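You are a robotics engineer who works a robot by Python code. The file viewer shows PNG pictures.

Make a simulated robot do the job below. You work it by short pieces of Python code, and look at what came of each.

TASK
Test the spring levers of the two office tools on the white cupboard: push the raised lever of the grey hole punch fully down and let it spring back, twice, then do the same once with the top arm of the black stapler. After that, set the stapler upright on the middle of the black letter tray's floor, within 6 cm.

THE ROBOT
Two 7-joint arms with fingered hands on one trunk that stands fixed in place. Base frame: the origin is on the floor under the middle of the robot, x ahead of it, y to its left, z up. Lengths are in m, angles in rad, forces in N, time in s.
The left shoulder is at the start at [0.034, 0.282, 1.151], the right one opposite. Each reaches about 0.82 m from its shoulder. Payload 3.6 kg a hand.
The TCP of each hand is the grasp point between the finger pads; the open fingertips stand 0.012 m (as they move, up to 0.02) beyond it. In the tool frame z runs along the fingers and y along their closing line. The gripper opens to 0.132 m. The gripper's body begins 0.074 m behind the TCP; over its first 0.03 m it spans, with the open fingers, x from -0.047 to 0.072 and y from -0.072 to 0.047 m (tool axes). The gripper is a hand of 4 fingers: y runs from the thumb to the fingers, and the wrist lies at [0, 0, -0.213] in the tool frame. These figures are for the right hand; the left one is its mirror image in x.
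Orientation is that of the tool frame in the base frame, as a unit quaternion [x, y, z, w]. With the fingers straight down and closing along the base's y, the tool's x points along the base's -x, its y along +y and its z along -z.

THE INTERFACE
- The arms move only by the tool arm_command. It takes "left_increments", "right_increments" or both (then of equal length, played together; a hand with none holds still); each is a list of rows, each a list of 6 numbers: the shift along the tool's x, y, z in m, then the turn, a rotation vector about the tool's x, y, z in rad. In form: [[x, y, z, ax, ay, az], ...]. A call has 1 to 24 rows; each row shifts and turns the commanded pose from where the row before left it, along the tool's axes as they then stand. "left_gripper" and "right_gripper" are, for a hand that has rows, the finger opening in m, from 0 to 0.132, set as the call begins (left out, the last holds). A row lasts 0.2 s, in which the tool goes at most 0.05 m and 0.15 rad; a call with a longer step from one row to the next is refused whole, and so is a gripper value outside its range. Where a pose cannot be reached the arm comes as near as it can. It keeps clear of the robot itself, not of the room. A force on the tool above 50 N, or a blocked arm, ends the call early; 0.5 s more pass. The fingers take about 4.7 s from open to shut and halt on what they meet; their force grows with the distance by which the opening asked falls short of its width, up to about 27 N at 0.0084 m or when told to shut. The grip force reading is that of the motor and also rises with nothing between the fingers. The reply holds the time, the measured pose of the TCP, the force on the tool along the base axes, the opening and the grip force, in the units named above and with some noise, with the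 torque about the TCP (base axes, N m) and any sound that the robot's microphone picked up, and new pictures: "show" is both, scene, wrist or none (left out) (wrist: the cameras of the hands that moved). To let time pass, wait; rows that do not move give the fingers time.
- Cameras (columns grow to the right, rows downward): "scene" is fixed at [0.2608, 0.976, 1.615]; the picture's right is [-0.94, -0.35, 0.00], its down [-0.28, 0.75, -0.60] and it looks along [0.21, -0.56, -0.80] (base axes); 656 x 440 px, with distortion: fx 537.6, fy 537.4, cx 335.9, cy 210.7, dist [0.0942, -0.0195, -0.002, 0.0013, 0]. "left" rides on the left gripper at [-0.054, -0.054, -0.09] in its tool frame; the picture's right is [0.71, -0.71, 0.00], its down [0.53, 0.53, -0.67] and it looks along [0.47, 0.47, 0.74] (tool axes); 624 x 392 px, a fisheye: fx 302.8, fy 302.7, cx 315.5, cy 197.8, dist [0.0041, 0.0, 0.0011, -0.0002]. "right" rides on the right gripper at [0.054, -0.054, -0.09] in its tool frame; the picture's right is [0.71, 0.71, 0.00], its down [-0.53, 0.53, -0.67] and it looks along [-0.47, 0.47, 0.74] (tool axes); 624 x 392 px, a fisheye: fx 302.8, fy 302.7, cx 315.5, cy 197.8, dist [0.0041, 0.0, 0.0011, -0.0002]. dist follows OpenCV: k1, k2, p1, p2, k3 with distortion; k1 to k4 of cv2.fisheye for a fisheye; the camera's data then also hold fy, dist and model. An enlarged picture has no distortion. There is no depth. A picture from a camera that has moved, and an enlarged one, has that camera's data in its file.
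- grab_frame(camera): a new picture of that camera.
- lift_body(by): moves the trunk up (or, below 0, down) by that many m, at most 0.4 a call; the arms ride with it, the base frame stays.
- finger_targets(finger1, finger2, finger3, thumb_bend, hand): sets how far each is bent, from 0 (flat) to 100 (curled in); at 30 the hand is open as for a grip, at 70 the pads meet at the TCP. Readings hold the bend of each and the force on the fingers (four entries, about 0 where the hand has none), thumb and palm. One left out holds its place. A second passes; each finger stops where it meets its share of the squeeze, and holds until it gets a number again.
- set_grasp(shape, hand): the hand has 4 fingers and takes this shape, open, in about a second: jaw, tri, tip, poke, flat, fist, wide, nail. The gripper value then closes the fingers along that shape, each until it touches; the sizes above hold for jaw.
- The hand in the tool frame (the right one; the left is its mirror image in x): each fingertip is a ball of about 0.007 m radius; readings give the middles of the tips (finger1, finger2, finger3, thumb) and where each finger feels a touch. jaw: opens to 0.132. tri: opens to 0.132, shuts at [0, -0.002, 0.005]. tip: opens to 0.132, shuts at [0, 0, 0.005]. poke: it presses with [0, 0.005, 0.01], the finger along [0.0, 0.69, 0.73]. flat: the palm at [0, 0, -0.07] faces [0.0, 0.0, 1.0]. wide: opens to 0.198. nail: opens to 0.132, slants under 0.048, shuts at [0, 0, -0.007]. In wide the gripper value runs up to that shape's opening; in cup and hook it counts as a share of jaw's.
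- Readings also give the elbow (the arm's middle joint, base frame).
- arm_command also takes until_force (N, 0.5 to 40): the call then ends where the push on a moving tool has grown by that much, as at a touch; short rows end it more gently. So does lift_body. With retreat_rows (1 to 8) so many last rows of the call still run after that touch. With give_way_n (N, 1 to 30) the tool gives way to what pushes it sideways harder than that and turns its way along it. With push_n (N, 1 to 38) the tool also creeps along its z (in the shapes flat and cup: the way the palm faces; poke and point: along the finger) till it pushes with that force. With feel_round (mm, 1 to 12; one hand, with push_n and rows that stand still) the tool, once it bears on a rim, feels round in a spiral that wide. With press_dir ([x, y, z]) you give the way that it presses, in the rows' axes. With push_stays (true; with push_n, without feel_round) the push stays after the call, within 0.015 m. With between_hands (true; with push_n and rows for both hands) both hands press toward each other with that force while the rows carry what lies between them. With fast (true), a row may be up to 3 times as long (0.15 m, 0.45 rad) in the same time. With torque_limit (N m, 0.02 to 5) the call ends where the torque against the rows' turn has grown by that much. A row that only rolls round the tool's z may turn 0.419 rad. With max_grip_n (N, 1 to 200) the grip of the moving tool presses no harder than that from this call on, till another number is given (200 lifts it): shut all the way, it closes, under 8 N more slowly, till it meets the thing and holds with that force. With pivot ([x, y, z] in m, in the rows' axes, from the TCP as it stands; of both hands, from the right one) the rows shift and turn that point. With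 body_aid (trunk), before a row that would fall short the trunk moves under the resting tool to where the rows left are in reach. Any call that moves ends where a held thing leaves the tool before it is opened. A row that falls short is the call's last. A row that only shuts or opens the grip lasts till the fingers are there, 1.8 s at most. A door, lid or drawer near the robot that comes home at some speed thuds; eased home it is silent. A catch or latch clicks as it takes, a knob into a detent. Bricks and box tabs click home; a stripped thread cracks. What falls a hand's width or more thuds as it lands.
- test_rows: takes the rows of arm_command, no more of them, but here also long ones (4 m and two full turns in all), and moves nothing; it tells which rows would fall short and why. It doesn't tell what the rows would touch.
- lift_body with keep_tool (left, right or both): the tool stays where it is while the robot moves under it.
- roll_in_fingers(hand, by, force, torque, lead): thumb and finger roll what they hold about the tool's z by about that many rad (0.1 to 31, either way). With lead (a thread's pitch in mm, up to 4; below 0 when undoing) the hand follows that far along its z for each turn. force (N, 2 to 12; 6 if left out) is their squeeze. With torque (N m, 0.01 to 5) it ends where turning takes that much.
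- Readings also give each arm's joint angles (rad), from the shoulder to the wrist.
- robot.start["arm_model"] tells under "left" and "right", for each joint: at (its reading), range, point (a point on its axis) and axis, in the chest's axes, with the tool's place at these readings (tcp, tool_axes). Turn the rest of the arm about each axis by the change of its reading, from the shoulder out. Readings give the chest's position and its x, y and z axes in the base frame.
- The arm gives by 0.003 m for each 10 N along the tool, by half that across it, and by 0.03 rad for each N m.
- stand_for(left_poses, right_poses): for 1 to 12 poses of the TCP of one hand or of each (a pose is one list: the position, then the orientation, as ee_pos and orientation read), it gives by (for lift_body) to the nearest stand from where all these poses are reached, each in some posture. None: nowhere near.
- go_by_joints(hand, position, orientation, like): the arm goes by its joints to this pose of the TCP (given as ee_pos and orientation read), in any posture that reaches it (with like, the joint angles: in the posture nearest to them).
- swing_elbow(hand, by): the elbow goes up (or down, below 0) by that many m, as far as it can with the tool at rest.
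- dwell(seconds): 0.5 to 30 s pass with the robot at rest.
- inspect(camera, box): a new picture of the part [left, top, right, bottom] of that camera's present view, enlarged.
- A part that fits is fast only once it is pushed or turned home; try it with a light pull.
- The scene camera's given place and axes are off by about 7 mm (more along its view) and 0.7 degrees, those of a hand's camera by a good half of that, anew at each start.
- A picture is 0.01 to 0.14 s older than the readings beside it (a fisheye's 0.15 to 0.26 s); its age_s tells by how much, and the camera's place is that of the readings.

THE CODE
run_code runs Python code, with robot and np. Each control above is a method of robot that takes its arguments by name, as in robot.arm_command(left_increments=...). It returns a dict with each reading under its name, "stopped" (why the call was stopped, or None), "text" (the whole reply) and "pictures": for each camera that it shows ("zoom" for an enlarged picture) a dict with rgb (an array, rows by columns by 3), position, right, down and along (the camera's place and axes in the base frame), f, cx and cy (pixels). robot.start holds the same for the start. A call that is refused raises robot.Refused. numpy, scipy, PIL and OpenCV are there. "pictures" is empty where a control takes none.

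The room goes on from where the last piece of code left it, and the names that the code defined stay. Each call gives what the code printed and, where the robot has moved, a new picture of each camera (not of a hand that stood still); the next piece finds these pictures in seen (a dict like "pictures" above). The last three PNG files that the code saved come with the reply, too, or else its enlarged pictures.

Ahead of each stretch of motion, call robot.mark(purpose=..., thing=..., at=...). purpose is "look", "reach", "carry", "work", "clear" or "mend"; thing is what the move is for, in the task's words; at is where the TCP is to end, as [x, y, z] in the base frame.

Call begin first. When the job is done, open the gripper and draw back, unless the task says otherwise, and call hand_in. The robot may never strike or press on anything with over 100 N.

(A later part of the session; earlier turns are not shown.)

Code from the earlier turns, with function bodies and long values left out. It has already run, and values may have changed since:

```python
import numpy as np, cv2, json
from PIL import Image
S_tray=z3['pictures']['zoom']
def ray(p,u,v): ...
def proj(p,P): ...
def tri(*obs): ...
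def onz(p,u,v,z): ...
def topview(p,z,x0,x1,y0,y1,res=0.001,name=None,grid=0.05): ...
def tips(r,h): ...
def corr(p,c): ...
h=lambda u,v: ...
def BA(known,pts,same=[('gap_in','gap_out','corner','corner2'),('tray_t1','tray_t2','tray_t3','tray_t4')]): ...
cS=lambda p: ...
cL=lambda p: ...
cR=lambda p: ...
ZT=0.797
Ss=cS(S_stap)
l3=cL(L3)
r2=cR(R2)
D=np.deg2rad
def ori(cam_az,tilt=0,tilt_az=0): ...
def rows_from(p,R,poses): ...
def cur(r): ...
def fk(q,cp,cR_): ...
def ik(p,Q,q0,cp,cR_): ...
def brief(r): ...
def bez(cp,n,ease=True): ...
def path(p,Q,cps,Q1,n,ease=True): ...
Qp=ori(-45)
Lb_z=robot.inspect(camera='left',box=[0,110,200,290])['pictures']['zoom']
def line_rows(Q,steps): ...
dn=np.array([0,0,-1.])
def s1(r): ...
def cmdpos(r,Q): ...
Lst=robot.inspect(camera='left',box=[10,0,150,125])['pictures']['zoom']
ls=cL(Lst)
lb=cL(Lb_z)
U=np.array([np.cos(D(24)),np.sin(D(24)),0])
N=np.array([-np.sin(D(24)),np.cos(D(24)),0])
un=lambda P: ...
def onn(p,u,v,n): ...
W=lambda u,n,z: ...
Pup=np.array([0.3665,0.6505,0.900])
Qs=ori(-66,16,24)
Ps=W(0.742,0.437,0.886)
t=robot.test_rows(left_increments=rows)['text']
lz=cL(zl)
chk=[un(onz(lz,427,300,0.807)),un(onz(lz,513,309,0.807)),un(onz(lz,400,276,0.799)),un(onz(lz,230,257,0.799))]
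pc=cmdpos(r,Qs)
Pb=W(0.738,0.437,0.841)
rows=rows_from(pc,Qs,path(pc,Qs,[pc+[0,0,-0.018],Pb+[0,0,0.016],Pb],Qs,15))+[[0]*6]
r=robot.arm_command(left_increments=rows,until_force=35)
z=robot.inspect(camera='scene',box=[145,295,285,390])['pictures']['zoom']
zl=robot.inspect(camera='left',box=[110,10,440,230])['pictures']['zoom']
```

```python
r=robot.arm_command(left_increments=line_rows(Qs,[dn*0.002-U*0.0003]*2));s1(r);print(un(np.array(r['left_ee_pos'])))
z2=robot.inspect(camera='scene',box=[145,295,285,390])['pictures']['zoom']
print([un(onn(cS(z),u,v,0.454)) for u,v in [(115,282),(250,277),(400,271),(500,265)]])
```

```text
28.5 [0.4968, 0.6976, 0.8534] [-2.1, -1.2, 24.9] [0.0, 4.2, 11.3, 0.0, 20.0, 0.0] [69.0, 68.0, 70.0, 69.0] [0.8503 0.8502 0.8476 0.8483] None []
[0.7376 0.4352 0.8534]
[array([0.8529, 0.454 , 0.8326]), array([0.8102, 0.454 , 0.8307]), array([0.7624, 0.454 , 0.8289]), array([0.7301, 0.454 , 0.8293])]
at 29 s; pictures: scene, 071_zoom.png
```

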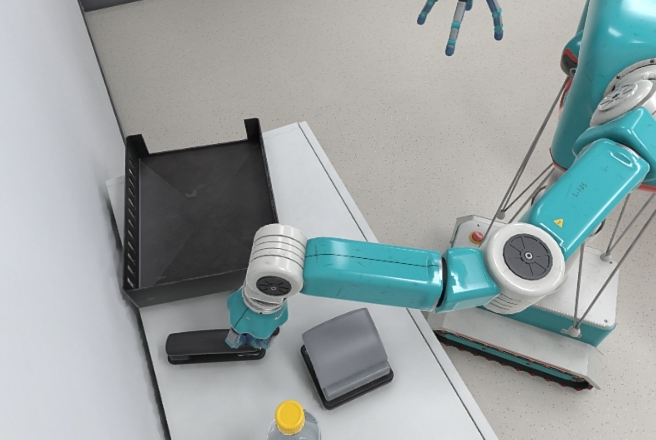

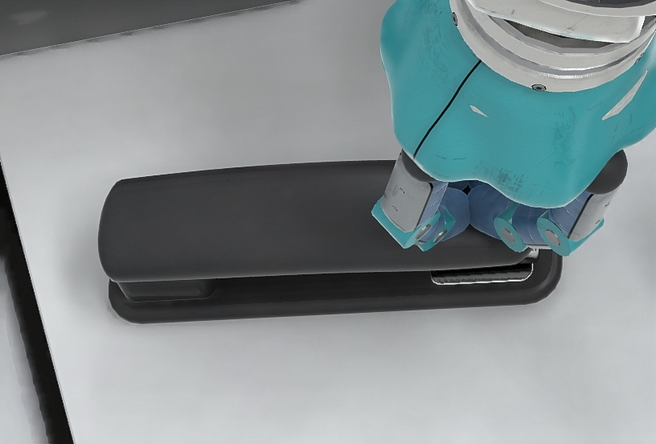

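```python
pc=cmdpos(r,Qs);print(un(pc))
Pup=W(0.745,0.437,0.898)
robot.mark(purpose='clear',thing='top arm of the black stapler',at=Pup.tolist())
r=robot.arm_command(left_increments=rows_from(pc,Qs,path(pc,Qs,[pc+[0,0,0.03],Pup],Qs,9)));s1(r)
z=robot.inspect(camera='scene',box=[145,295,285,390])['pictures']['zoom']
zl=robot.inspect(camera='left',box=[110,10,440,230])['pictures']['zoom']
St=cS(S_tray)
corn=np.array([onz(St,u,v,0.8628) for u,v in [(476,326),(153,383),(158,74),(424,35)]]);print(corn,corn.mean(0))
cp=np.array(r['chest position']);cA=np.array(r['chest axes']).T
pc=cmdpos(r,Qs)
for tilt in (18,20,22):
    q=np.array(r['left_joint angles'])
    poses=[(W(0.793,0.437,0.836),ori(-66,tilt,24)),(W(0.78,0.43,0.94),ori(-66,tilt,24)),(np.array([0.692,0.493,0.93]),ori(-66,tilt,24)),(np.array([0.692,0.493,0.835]),ori(-66,tilt,24))]
    for p,Q in poses:
        q,e,el=ik(p,Q,q,cp,cA);print(tilt,np.round(q,2),round(e,4))
    print(robot.test_rows(left_increments=rows_from(pc,Qs,poses))['text'])
```

```text
[0.7377 0.4365 0.8371]
30.8 [0.5014, 0.7025, 0.898] [0.3, 0.0, -0.3] [0.0, 0.0, 0.0, 0.0, 0.0, 0.1] [69.0, 68.0, 68.0, 69.0] [0.8948 0.8947 0.8903 0.8902] None []
[[0.4899 0.567  0.8628]
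 [0.7033 0.7031 0.8628]
 [0.8911 0.4154 0.8628]
 [0.6753 0.2757 0.8628]] [0.6899 0.4903 0.8628]
18 [ 1.12  1.14 -0.56  0.38 -1.94  1.31 -2.53] 0.0
18 [ 1.21  1.28 -0.56  0.59 -1.95  1.53 -2.42] 0.0
18 [ 1.64  0.75 -1.41  0.19 -1.5   1.35 -2.15] 0.0042
18 [ 1.5   0.71 -1.52  0.19 -1.36  1.19 -2.14] 0.0022
every row is in reach
left fingertips at the last pose, as now bent (base frame): [[0.702, 0.489, 0.835], [0.697, 0.501, 0.834], [0.686, 0.496, 0.829], [0.691, 0.485, 0.83]]
20 [ 1.02  1.19 -0.52  0.53 -1.92  1.29 -2.45] 0.0
20 [ 1.14  1.31 -0.52  0.69 -1.93  1.5  -2.37] 0.0
20 [ 1.54  0.76 -0.73  0.31 -2.15  1.42 -2.12] 0.0
20 [ 1.35  0.74 -0.71  0.41 -2.14  1.29 -2.05] 0.0
every row is in reach
left fingertips at the last pose, as now bent (base frame): [[0.702, 0.49, 0.835], [0.697, 0.501, 0.834], [0.686, 0.496, 0.829], [0.691, 0.485, 0.83]]
22 [ 0.95  1.22 -0.5   0.64 -1.9   1.27 -2.4 ] 0.0
22 [ 1.07  1.34 -0.49  0.77 -1.91  1.47 -2.33] 0.0
22 [ 1.46  0.82 -0.7   0.52 -2.16  1.44 -2.02] 0.0
22 [ 1.29  0.79 -0.7   0.56 -2.16  1.29 -1.98] 0.0
every row is in reach
left fingertips at the last pose, as now bent (base frame): [[0.702, 0.49, 0.835], [0.697, 0.501, 0.834], [0.686, 0.497, 0.829], [0.692, 0.485, 0.829]]
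at 31 s; pictures: scene, left, 075_zoom.png, 076_zoom.png
```

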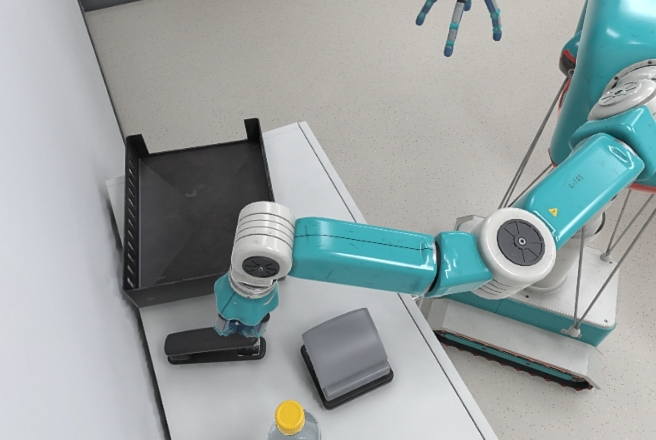

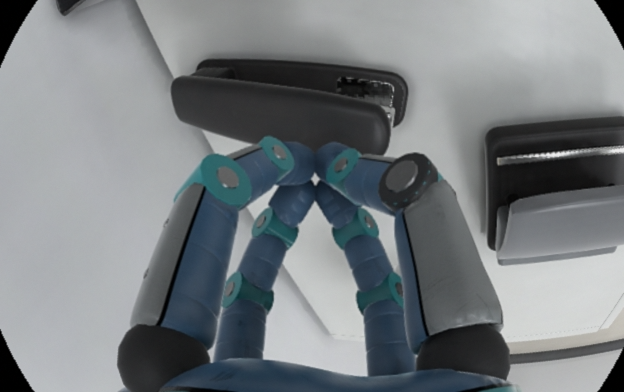

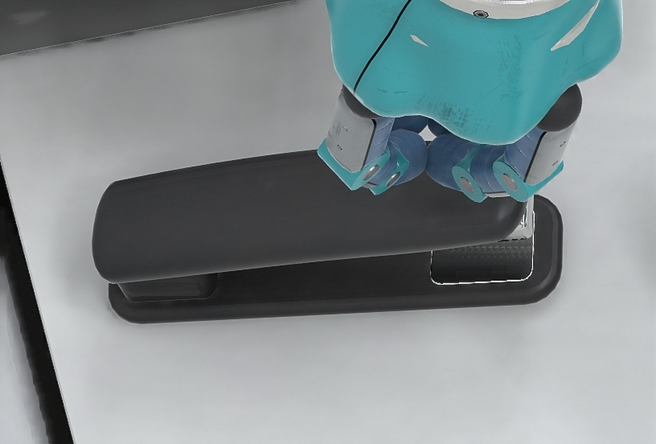

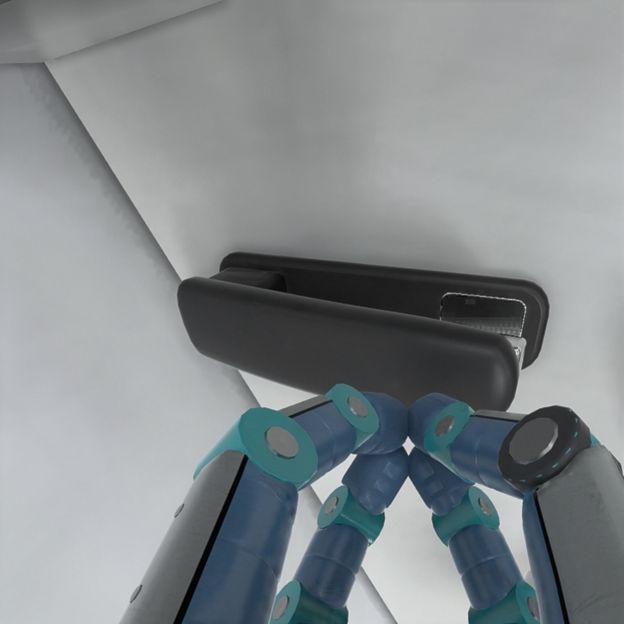

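```python
Qg=ori(-66,21,24);Pg=W(0.793,0.4365,0.836)
pc=cmdpos(r,Qs)
poses=path(pc,Qs,[W(0.762,0.4365,0.903),W(0.775,0.4365,0.908),W(0.785,0.4365,0.885),Pg],Qg,24)
print([round(p[2],3) for p,_ in poses])
robot.mark(purpose='reach',thing='black stapler',at=Pg.tolist())
r=robot.arm_command(left_increments=rows_from(pc,Qs,poses),left_gripper=0.088,until_force=6);brief(r)
print([un(t) for t in tips(r,'left')])
z=robot.inspect(camera='scene',box=[145,295,285,390])['pictures']['zoom']
```

```text
[np.float64(0.898), np.float64(0.899), np.float64(0.899), np.float64(0.9), np.float64(0.9), np.float64(0.901), np.float64(0.901), np.float64(0.901), np.float64(0.901), np.float64(0.9), np.float64(0.898), np.float64(0.896), np.float64(0.893), np.float64(0.889), np.float64(0.884), np.float64(0.879), np.float64(0.874), np.float64(0.867), np.float64(0.861), np.float64(0.855), np.float64(0.849), np.float64(0.844), np.float64(0.839), np.float64(0.836)]
t 36.2 stopped None
  ee_pos [0.5483, 0.7202, 0.8351]
  orientation [0.18, 0.966, 0.102, 0.155]
  wrist_force [-0.1, 0.2, -0.8]
  moment [0.04, 0.0, 0.02]
  width 0.0876
  gripper_force 0.1
  bend [43.0, 44.0, 43.0, 44.0]
  finger forces [0.1, 0.0, 0.1, 0.0, 0.1, 0.0]
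  fingertips [[-0.0503, -0.0002, 0.0044], [-0.0002, 0.0497, 0.0045], [0.0506, 0.0002, 0.0055], [-0.0004, -0.051, 0.0046]]
  joint angles [0.96, 1.222, -0.506, 0.628, -1.892, 1.278, -2.409]
  elbow [0.2298, 0.5369, 1.0246]
[array([0.8283, 0.3992, 0.8442]), array([0.8284, 0.4699, 0.8435]), array([0.7628, 0.4708, 0.8167]), array([0.7621, 0.3986, 0.818 ])]
at 36 s; pictures: scene, left, 084_zoom.png
```

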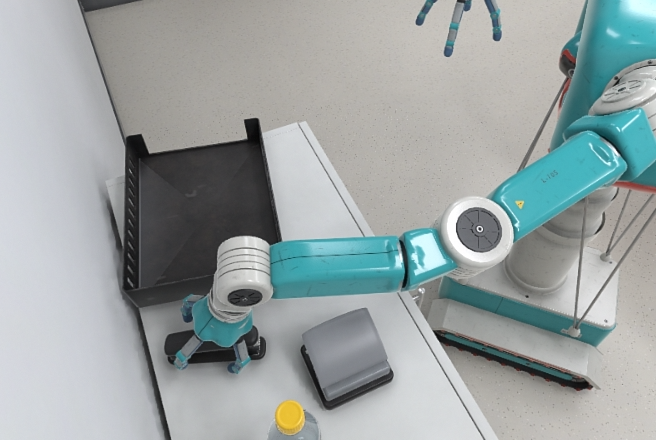

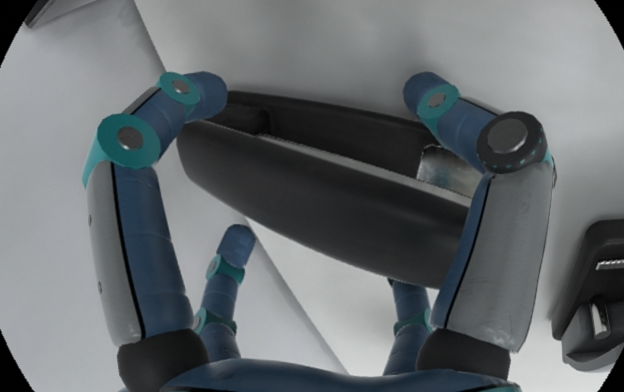

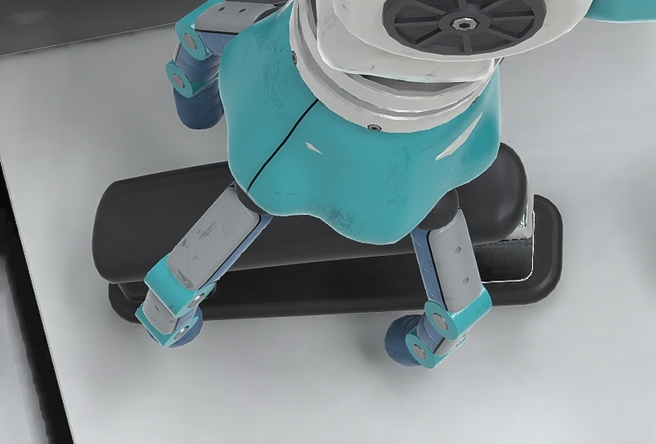

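```python
pc=cmdpos(r,Qg);print(un(pc))
Pg2=W(0.793,0.437,0.832)
robot.mark(purpose='reach',thing='black stapler',at=Pg2.tolist())
rows=rows_from(pc,Qg,path(pc,Qg,[Pg2],Qg,2))+[[0]*6]*8
r=robot.arm_command(left_increments=rows,left_gripper=0.0,max_grip_n=16);brief(r)
print([un(t) for t in tips(r,'left')])
z=robot.inspect(camera='scene',box=[145,295,285,390])['pictures']['zoom']
```

```text
[0.7935 0.4361 0.8365]
t 38.7 stopped None
  ee_pos [0.5461, 0.7211, 0.8319]
  orientation [0.179, 0.966, 0.103, 0.155]
  wrist_force [-0.3, 1.2, 0.2]
  moment [-0.01, 0.03, -0.01]
  width 0.0351
  gripper_force 0.0
  bend [55.0, 54.0, 61.0, 61.0]
  finger forces [0.7, 0.6, 0.4, 0.0, 0.1, 0.0]
  fingertips [[-0.0309, 0.0004, 0.0063], [-0.0007, 0.0323, 0.0053], [0.0205, -0.0003, 0.0048], [0.0003, -0.0195, 0.005]]
  joint angles [0.951, 1.22, -0.506, 0.63, -1.89, 1.271, -2.407]
  elbow [0.2278, 0.5376, 1.0214]
  left_mean force [-0.37, 0.06, -0.27]
  left_touch [[-0.0288, 0.0057, 0.0026], [-0.0045, 0.0302, 0.0028], [0.0159, -0.0021, 0.0021], None]
  right_mean force [-0.05, 0.0, -0.09]
[array([0.8151, 0.4151, 0.8343]), array([0.8159, 0.459 , 0.8354]), array([0.7803, 0.4509, 0.822 ]), array([0.781 , 0.423 , 0.8222])]
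at 39 s; pictures: scene, left, 088_zoom.png
```

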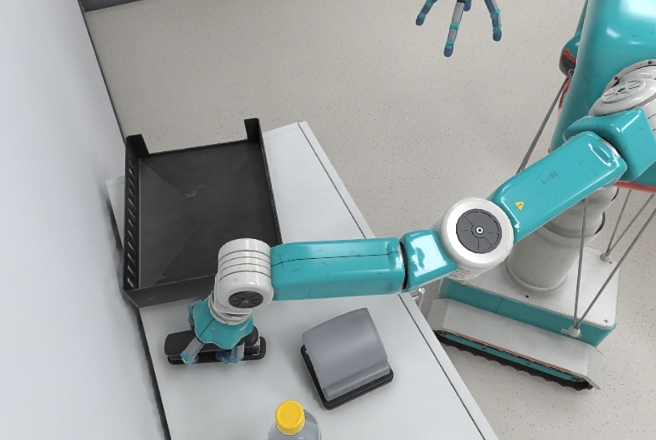

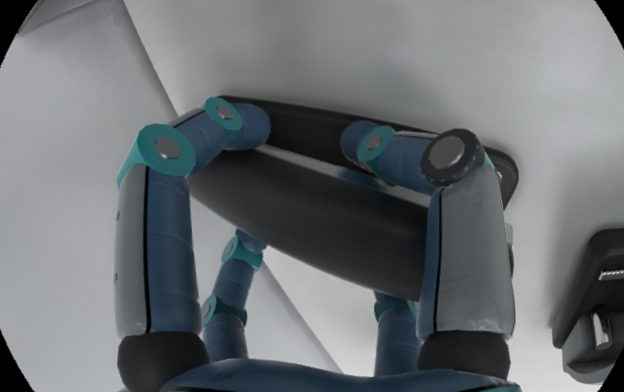

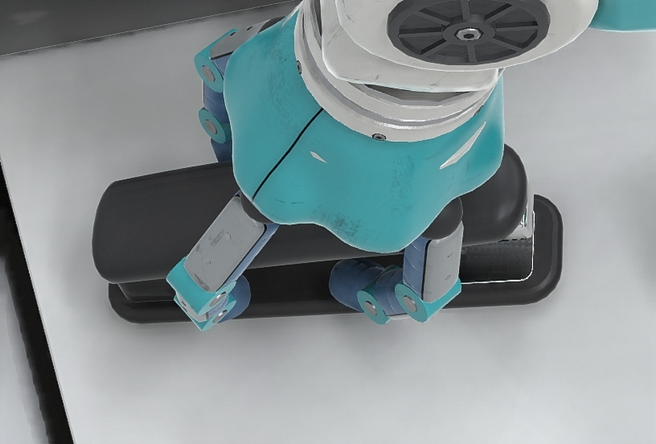

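```python
r=robot.arm_command(left_increments=[[0]*6]*3);brief(r)
print([un(t) for t in tips(r,'left')])
z=robot.inspect(camera='scene',box=[145,295,285,390])['pictures']['zoom']
Lg=robot.grab_frame(camera='left')['pictures']['left'];Image.fromarray(Lg['rgb']).save('Lg.png');Image.fromarray(z['rgb']).save('Sg.png')
```

```text
t 39.8 stopped None
  ee_pos [0.5464, 0.7211, 0.8317]
  orientation [0.18, 0.966, 0.102, 0.156]
  wrist_force [0.4, -0.2, -0.1]
  moment [-0.01, -0.03, -0.01]
  width 0.0254
  gripper_force 15.7
  bend [65.0, 63.0, 73.0, 66.0]
  finger forces [12.7, 13.6, 1.5, 0.1, 0.8, 0.1]
  fingertips [[-0.018, -0.0006, 0.001], [0.0004, 0.0204, 0.003], [0.0035, -0.0002, 0.0003], [-0.0004, -0.0084, 0.0008]]
  joint angles [0.951, 1.22, -0.506, 0.63, -1.888, 1.269, -2.407]
  elbow [0.2278, 0.5376, 1.0214]
  left_mean force [-0.2, -0.05, -0.11]
  left_touch [[-0.0187, 0.0026, -0.0006], [-0.0033, 0.0201, -0.0005], [0.031, -0.0045, -0.0512], [0.0032, -0.0149, -0.0146]]
  right_mean force [0.15, 0.09, 0.29]
[array([0.8042, 0.4234, 0.8354]), array([0.8068, 0.4512, 0.834 ]), array([0.7901, 0.4388, 0.8304]), array([0.7875, 0.4303, 0.8289])]
at 40 s; pictures: scene, left, Lg.png, Sg.png
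```

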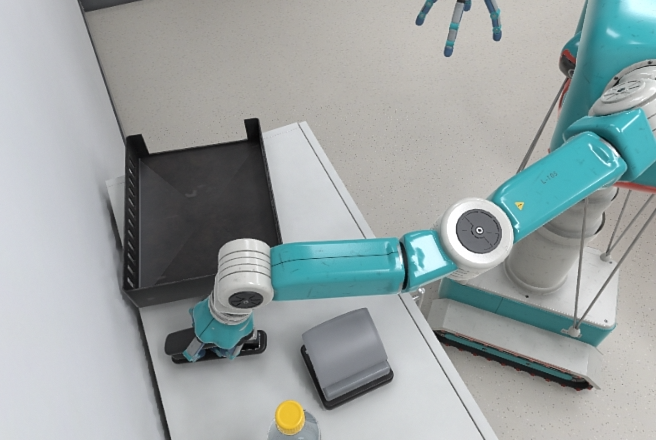

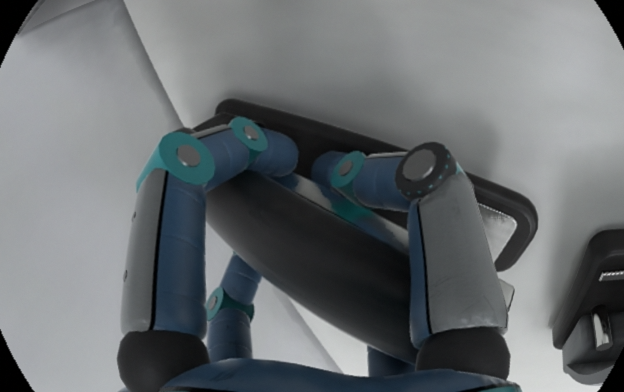

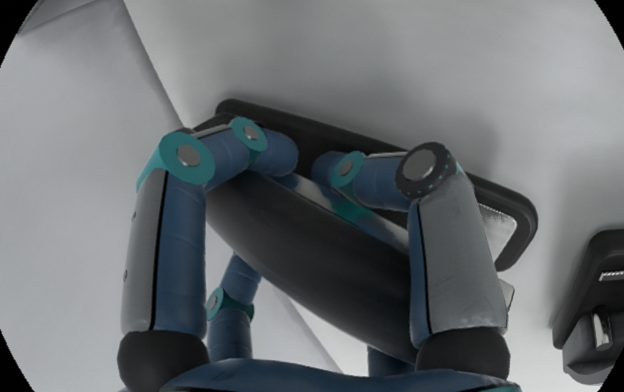

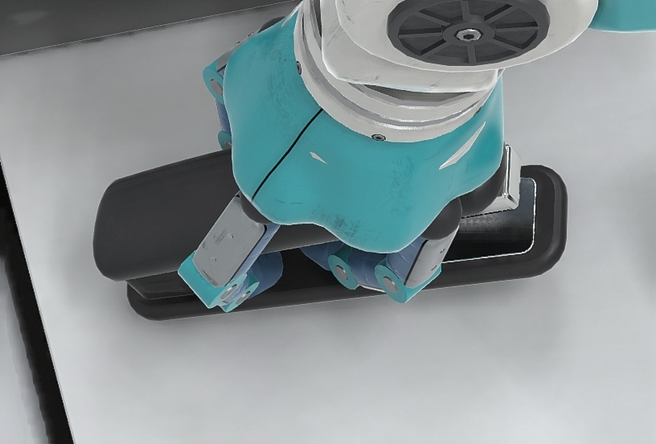

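```python
print(un(onn(cS(z),534,252,0.4502)),un(onn(cS(z),150,320,0.4543)),un(onn(cS(z),540,277,0.4555)))
pc=cmdpos(r,Qg)
Pl=W(0.793,0.415,0.925)
Ptray=np.array([0.690,0.490,0.836])
robot.mark(purpose='carry',thing='black stapler',at=Ptray.tolist())
r=robot.arm_command(left_increments=rows_from(pc,Qg,path(pc,Qg,[pc+[0,0,0.06],Pl],Qg,10)));brief(r)
z=robot.inspect(camera='scene',box=[110,250,290,390])['pictures']['zoom']
```

```text
[0.7192 0.4502 0.8293] [0.8491 0.4543 0.8006] [0.718  0.4555 0.8214]
t 42.3 stopped None
  ee_pos [0.5549, 0.7002, 0.9243]
  orientation [0.179, 0.966, 0.103, 0.154]
  wrist_force [-0.4, 0.8, -2.3]
  moment [-0.01, 0.0, 0.01]
  width 0.0245
  gripper_force 15.7
  bend [65.0, 63.0, 72.0, 66.0]
  finger forces [13.7, 15.8, 1.8, 0.0, 1.1, 0.0]
  fingertips [[-0.0175, -0.0001, 0.0022], [0.0004, 0.0204, 0.003], [0.0047, -0.0004, 0.0007], [-0.0007, -0.0069, -0.0003]]
  joint angles [1.107, 1.267, -0.478, 0.698, -1.972, 1.468, -2.346]
  elbow [0.2354, 0.5371, 1.0594]
  left_touch [[-0.0184, 0.0024, -0.0011], [-0.0026, 0.0213, -0.0001], [0.0309, -0.0044, -0.0516], [0.0036, -0.0148, -0.0145]]
at 42 s; pictures: scene, left, 096_zoom.png
```

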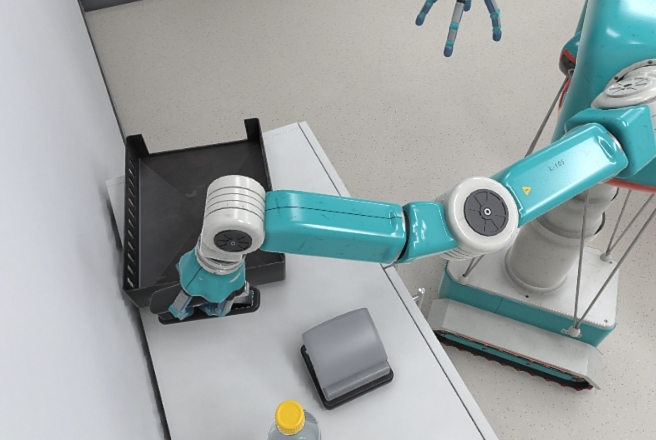

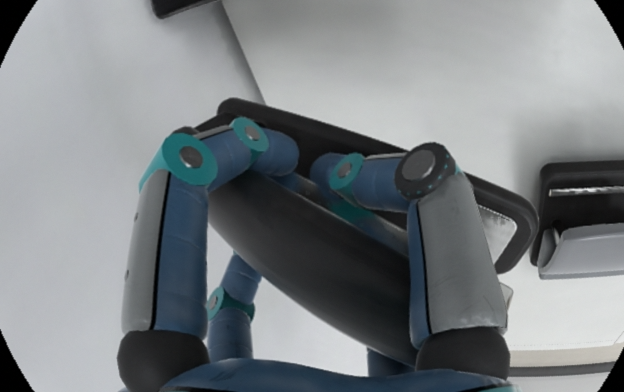

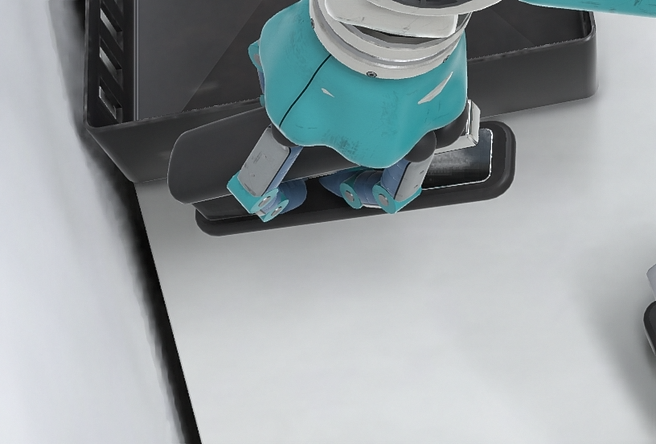

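```python
pc=cmdpos(r,Qg)
Qt=ori(-66,16,24);Pt=np.array([0.680,0.488,0.850])
poses=path(pc,Qg,[[0.575,0.665,0.945],[0.645,0.54,0.95],[0.677,0.488,0.925],Pt],Qt,18)
q=np.array(r['left_joint angles']);wn=np.array([-0.543,0.84,0]);ok=True
for p,Q in poses:
    q,e,el=ik(p,Q,q,cp,cA);d=(p-corn[0])@wn;print(np.round(p,3),round(d,3),round(q[3],2),round(e,4))
    if abs(d)<0.055 and p[2]<0.92: ok=False
rows=rows_from(pc,Qg,poses)
t=robot.test_rows(left_increments=rows+line_rows(Qt,[dn*0.025]))['text'];print(t)
assert ok and 'every row' in t
robot.mark(purpose='carry',thing='black stapler',at=[0.680,0.488,0.833])
r=robot.arm_command(left_increments=rows);brief(r)
z=robot.inspect(camera='scene',box=[90,100,330,320])['pictures']['zoom']
```

```text
[0.557 0.698 0.927] 0.073 0.67 0.0
[0.561 0.691 0.93 ] 0.065 0.69 0.0
[0.566 0.681 0.933] 0.054 0.7 0.0
[0.574 0.667 0.935] 0.038 0.72 0.0
[0.584 0.65  0.938] 0.019 0.74 0.0
[0.595 0.63  0.939] -0.004 0.75 0.0
[0.607 0.609 0.939] -0.028 0.76 0.0
[0.62  0.587 0.938] -0.054 0.75 0.0
[0.632 0.565 0.935] -0.079 0.73 0.0
[0.644 0.545 0.929] -0.102 0.7 0.0
[0.654 0.528 0.922] -0.122 0.66 0.0
[0.662 0.514 0.913] -0.138 0.62 0.0
[0.669 0.504 0.902] -0.15 0.58 0.0
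[0.674 0.496 0.891] -0.159 0.53 0.0
[0.677 0.492 0.879] -0.165 0.49 0.0
[0.679 0.489 0.867] -0.168 0.45 0.0
[0.68  0.488 0.857] -0.169 0.42 0.0
[0.68  0.488 0.85 ] -0.17 0.4 0.0
every row is in reach
left fingertips at the last pose, as now bent (base frame): [[0.697, 0.481, 0.828], [0.687, 0.507, 0.828], [0.676, 0.49, 0.824], [0.678, 0.481, 0.825]]
t 46.5 stopped None
  ee_pos [0.6806, 0.4885, 0.85]
  orientation [0.181, 0.973, 0.078, 0.12]
  wrist_force [0.2, -0.4, -1.1]
  moment [-0.01, 0.01, 0.02]
  width 0.0243
  gripper_force 16.4
  bend [65.0, 63.0, 72.0, 66.0]
  finger forces [14.2, 16.0, 1.6, 0.1, 0.9, 0.0]
  fingertips [[-0.0175, -0.0001, 0.0022], [0.0004, 0.0204, 0.003], [0.0047, -0.0004, 0.0007], [-0.0007, -0.0069, -0.0003]]
  joint angles [1.358, 0.777, -0.71, 0.471, -2.117, 1.398, -2.033]
  elbow [0.3391, 0.4119, 1.0387]
  left_touch [[-0.0181, 0.0029, -0.0002], [-0.0029, 0.0202, 0.0003], [0.0311, -0.0051, -0.0527], [0.0028, -0.015, -0.0151]]
at 47 s; pictures: scene, left, 101_zoom.png
```

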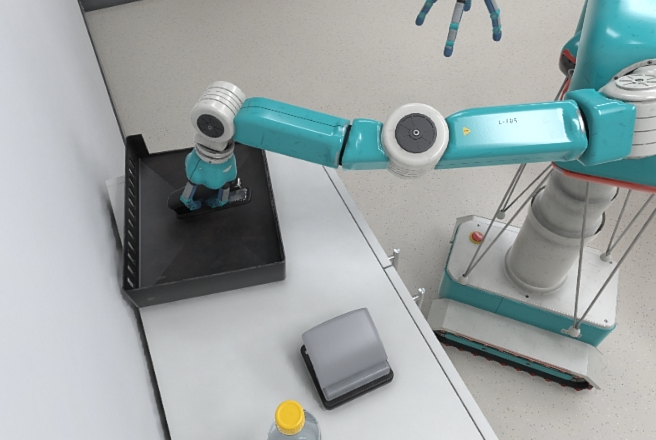

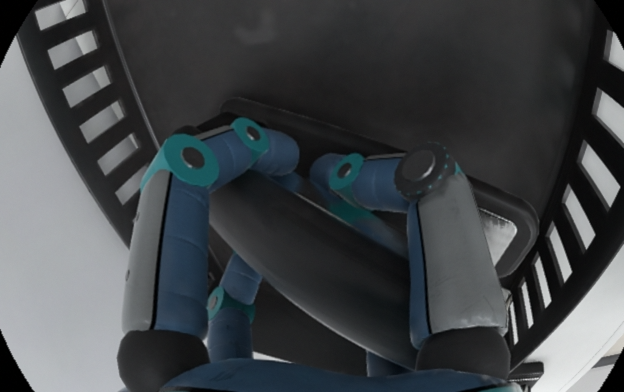

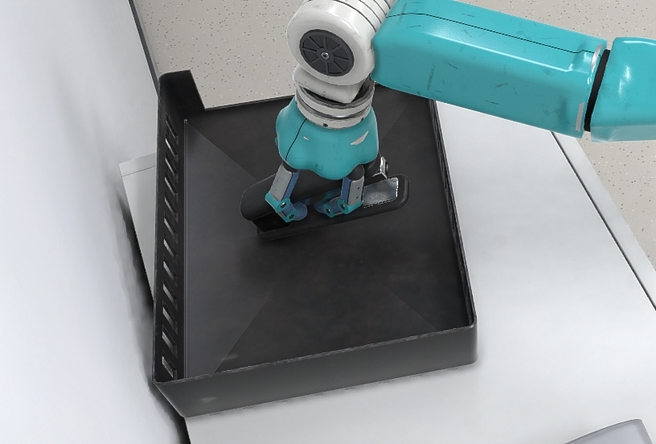

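```python
r=robot.arm_command(left_increments=line_rows(Qt,[dn*0.004]*3+[dn*0.002]*7),until_force=4);s1(r)
print(cmdpos(r,Qt))
z=robot.inspect(camera='scene',box=[150,160,270,250])['pictures']['zoom']
```

```text
48.0 [0.6801, 0.4887, 0.8407] [0.1, 0.1, -0.4] [13.3, 15.4, 1.7, 0.0, 1.0, 0.0] [65.0, 63.0, 72.0, 66.0] [0.8423 0.8418 0.839  0.8398] stopped in row 5 (left hand): the force on the tool changed by as much as was asked; the commanded pose now lies on the row's line, as far along as the tool got []
[0.6801 0.4876 0.8413]
at 48 s; pictures: scene, left, 105_zoom.png
```

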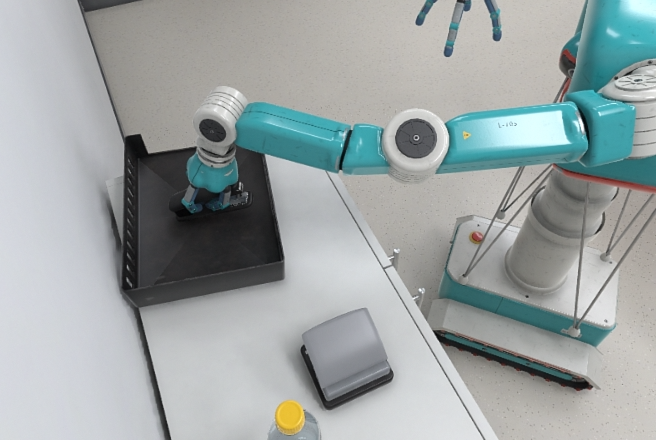

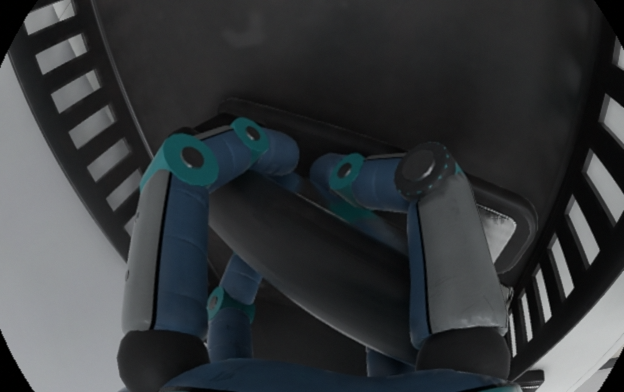

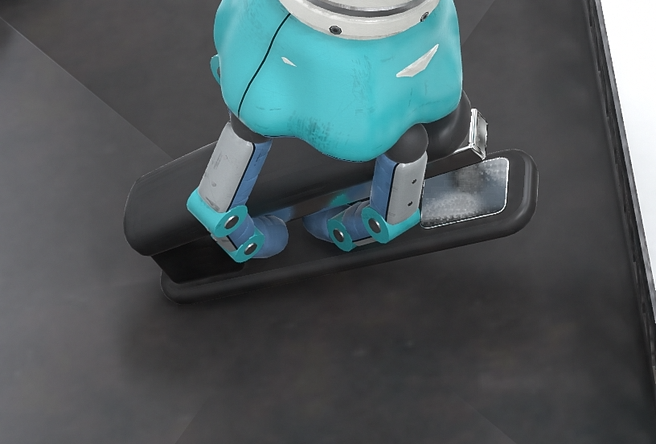

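```python
robot.mark(purpose='clear',thing='black stapler',at=[0.680,0.488,0.839])
r=robot.arm_command(left_increments=line_rows(Qt,[dn*0.0007]*3)+[[0]*6]*8,left_gripper=0.09);s1(r);print(r['left_width'])
print([un(t) for t in tips(r,'left')])
z=robot.inspect(camera='scene',box=[150,160,270,250])['pictures']['zoom']
```

```text
51.4 [0.6806, 0.4863, 0.8405] [0.8, -0.7, 0.0] [0.0, 0.0, 0.0, 0.0, 0.0, 0.1] [43.0, 43.0, 42.0, 42.0] [0.847  0.8458 0.8252 0.8257] None ['left_mean force: [0.11, 0.08, 0.02]', 'right_mean force: [-0.25, -0.1, -0.13]']
0.0909
[array([0.8562, 0.1308, 0.847 ]), array([0.8564, 0.2039, 0.8458]), array([0.7854, 0.2041, 0.8252]), array([0.7862, 0.1316, 0.8257])]
at 51 s; pictures: scene, left, 108_zoom.png
```

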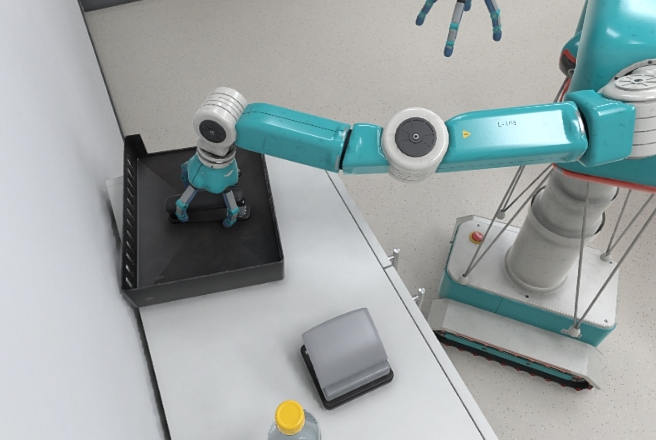

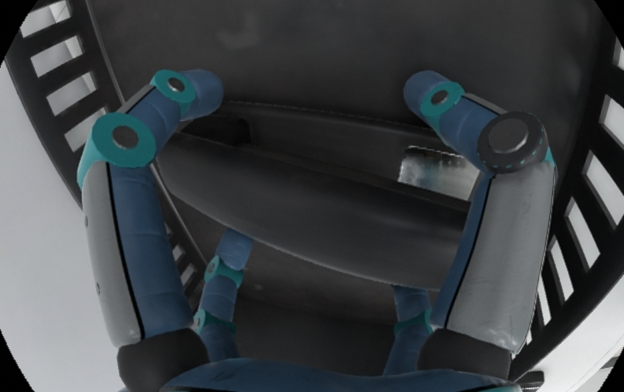

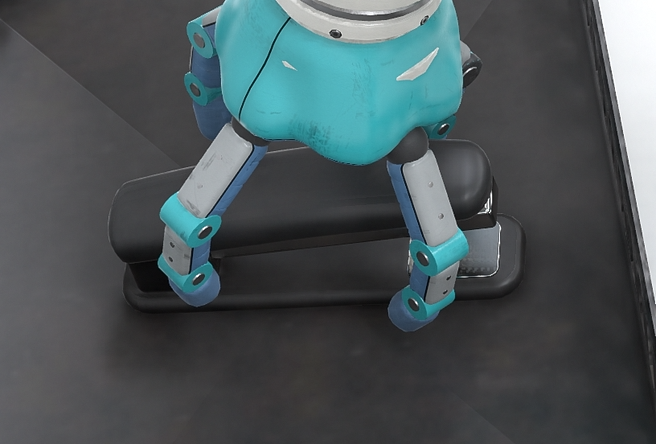

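```python
pc=cmdpos(r,Qt)
Pe=pc-U*0.13+np.array([0,0,0.15])
robot.mark(purpose='clear',thing='black stapler',at=Pe.tolist())
rows=rows_from(pc,Qt,path(pc,Qt,[pc-U*0.025+[0,0,0.09],pc-U*0.06+[0,0,0.135],Pe],Qt,12))
t=robot.test_rows(left_increments=rows)['text'];assert 'every row' in t,t
r=robot.arm_command(left_increments=rows,left_gripper=0.132);s1(r);print(r['left_width'])
zs=robot.inspect(camera='scene',box=[150,160,270,250])['pictures']['zoom']
zt=robot.inspect(camera='scene',box=[90,100,330,320])['pictures']['zoom']
zp=robot.inspect(camera='scene',box=[280,290,420,420])['pictures']['zoom']
a=onz(cS(zs),140,313,0.805);b=onz(cS(zs),500,298,0.805)
d=(a-b)/np.linalg.norm(a-b);c=(a+b)/2-0.0185*np.array([-d[1],d[0],0]);print('stapler centre',c,'tray centre',corn.mean(0))
```

```text
54.2 [0.5613, 0.4371, 0.9869] [-0.9, 0.2, -0.7] [0.1, 0.0, 0.0, 0.0, 0.0, 0.1] [30.0, 30.0, 30.0, 30.0] [0.9971 0.9965 0.9679 0.9674] None []
0.1316
stapler centre [0.6818 0.4899 0.805 ] tray centre [0.6899 0.4903 0.8628]
at 54 s; pictures: scene, left, 113_zoom.png, 114_zoom.png, 115_zoom.png
```

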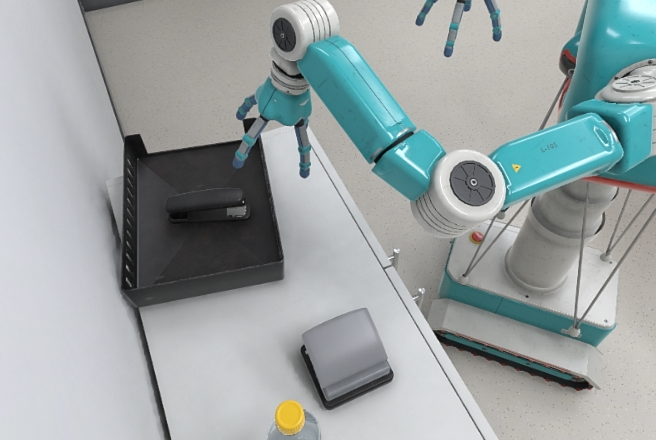

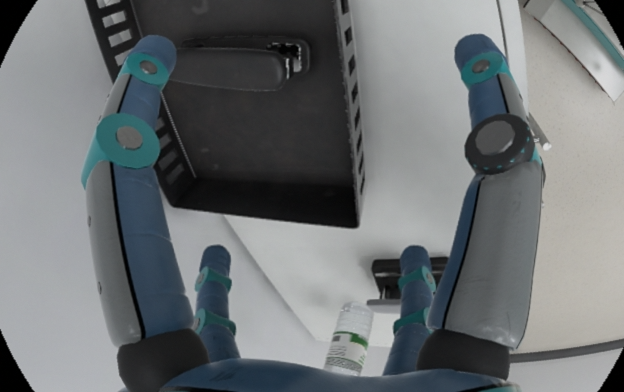

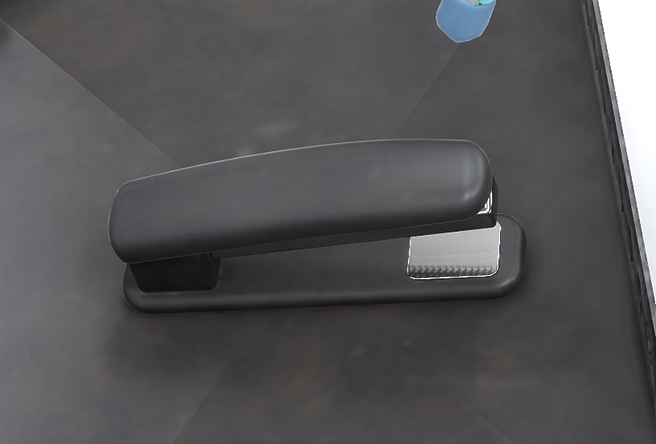

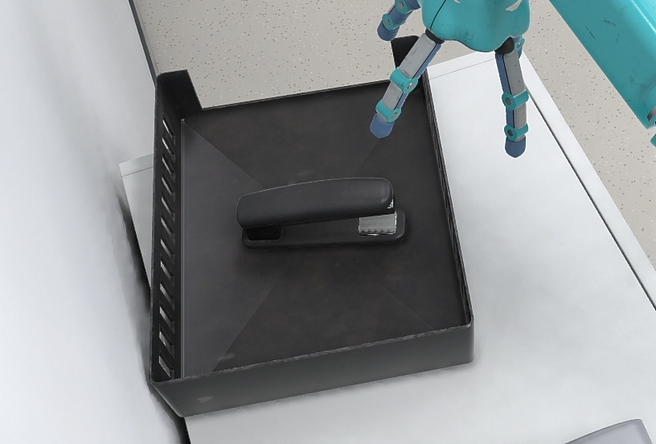

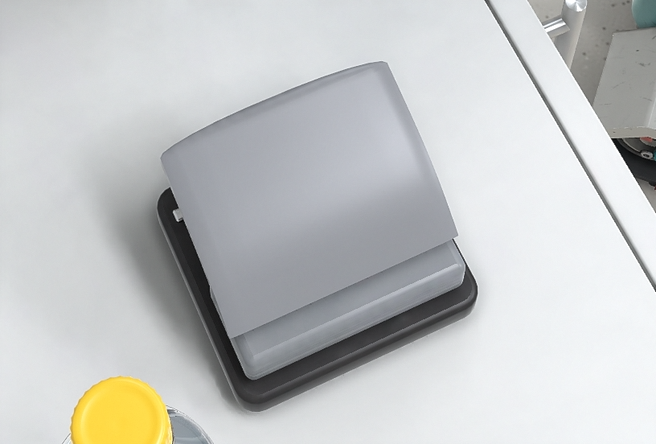

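Request:
hand_in()

```text
Handed in.
```

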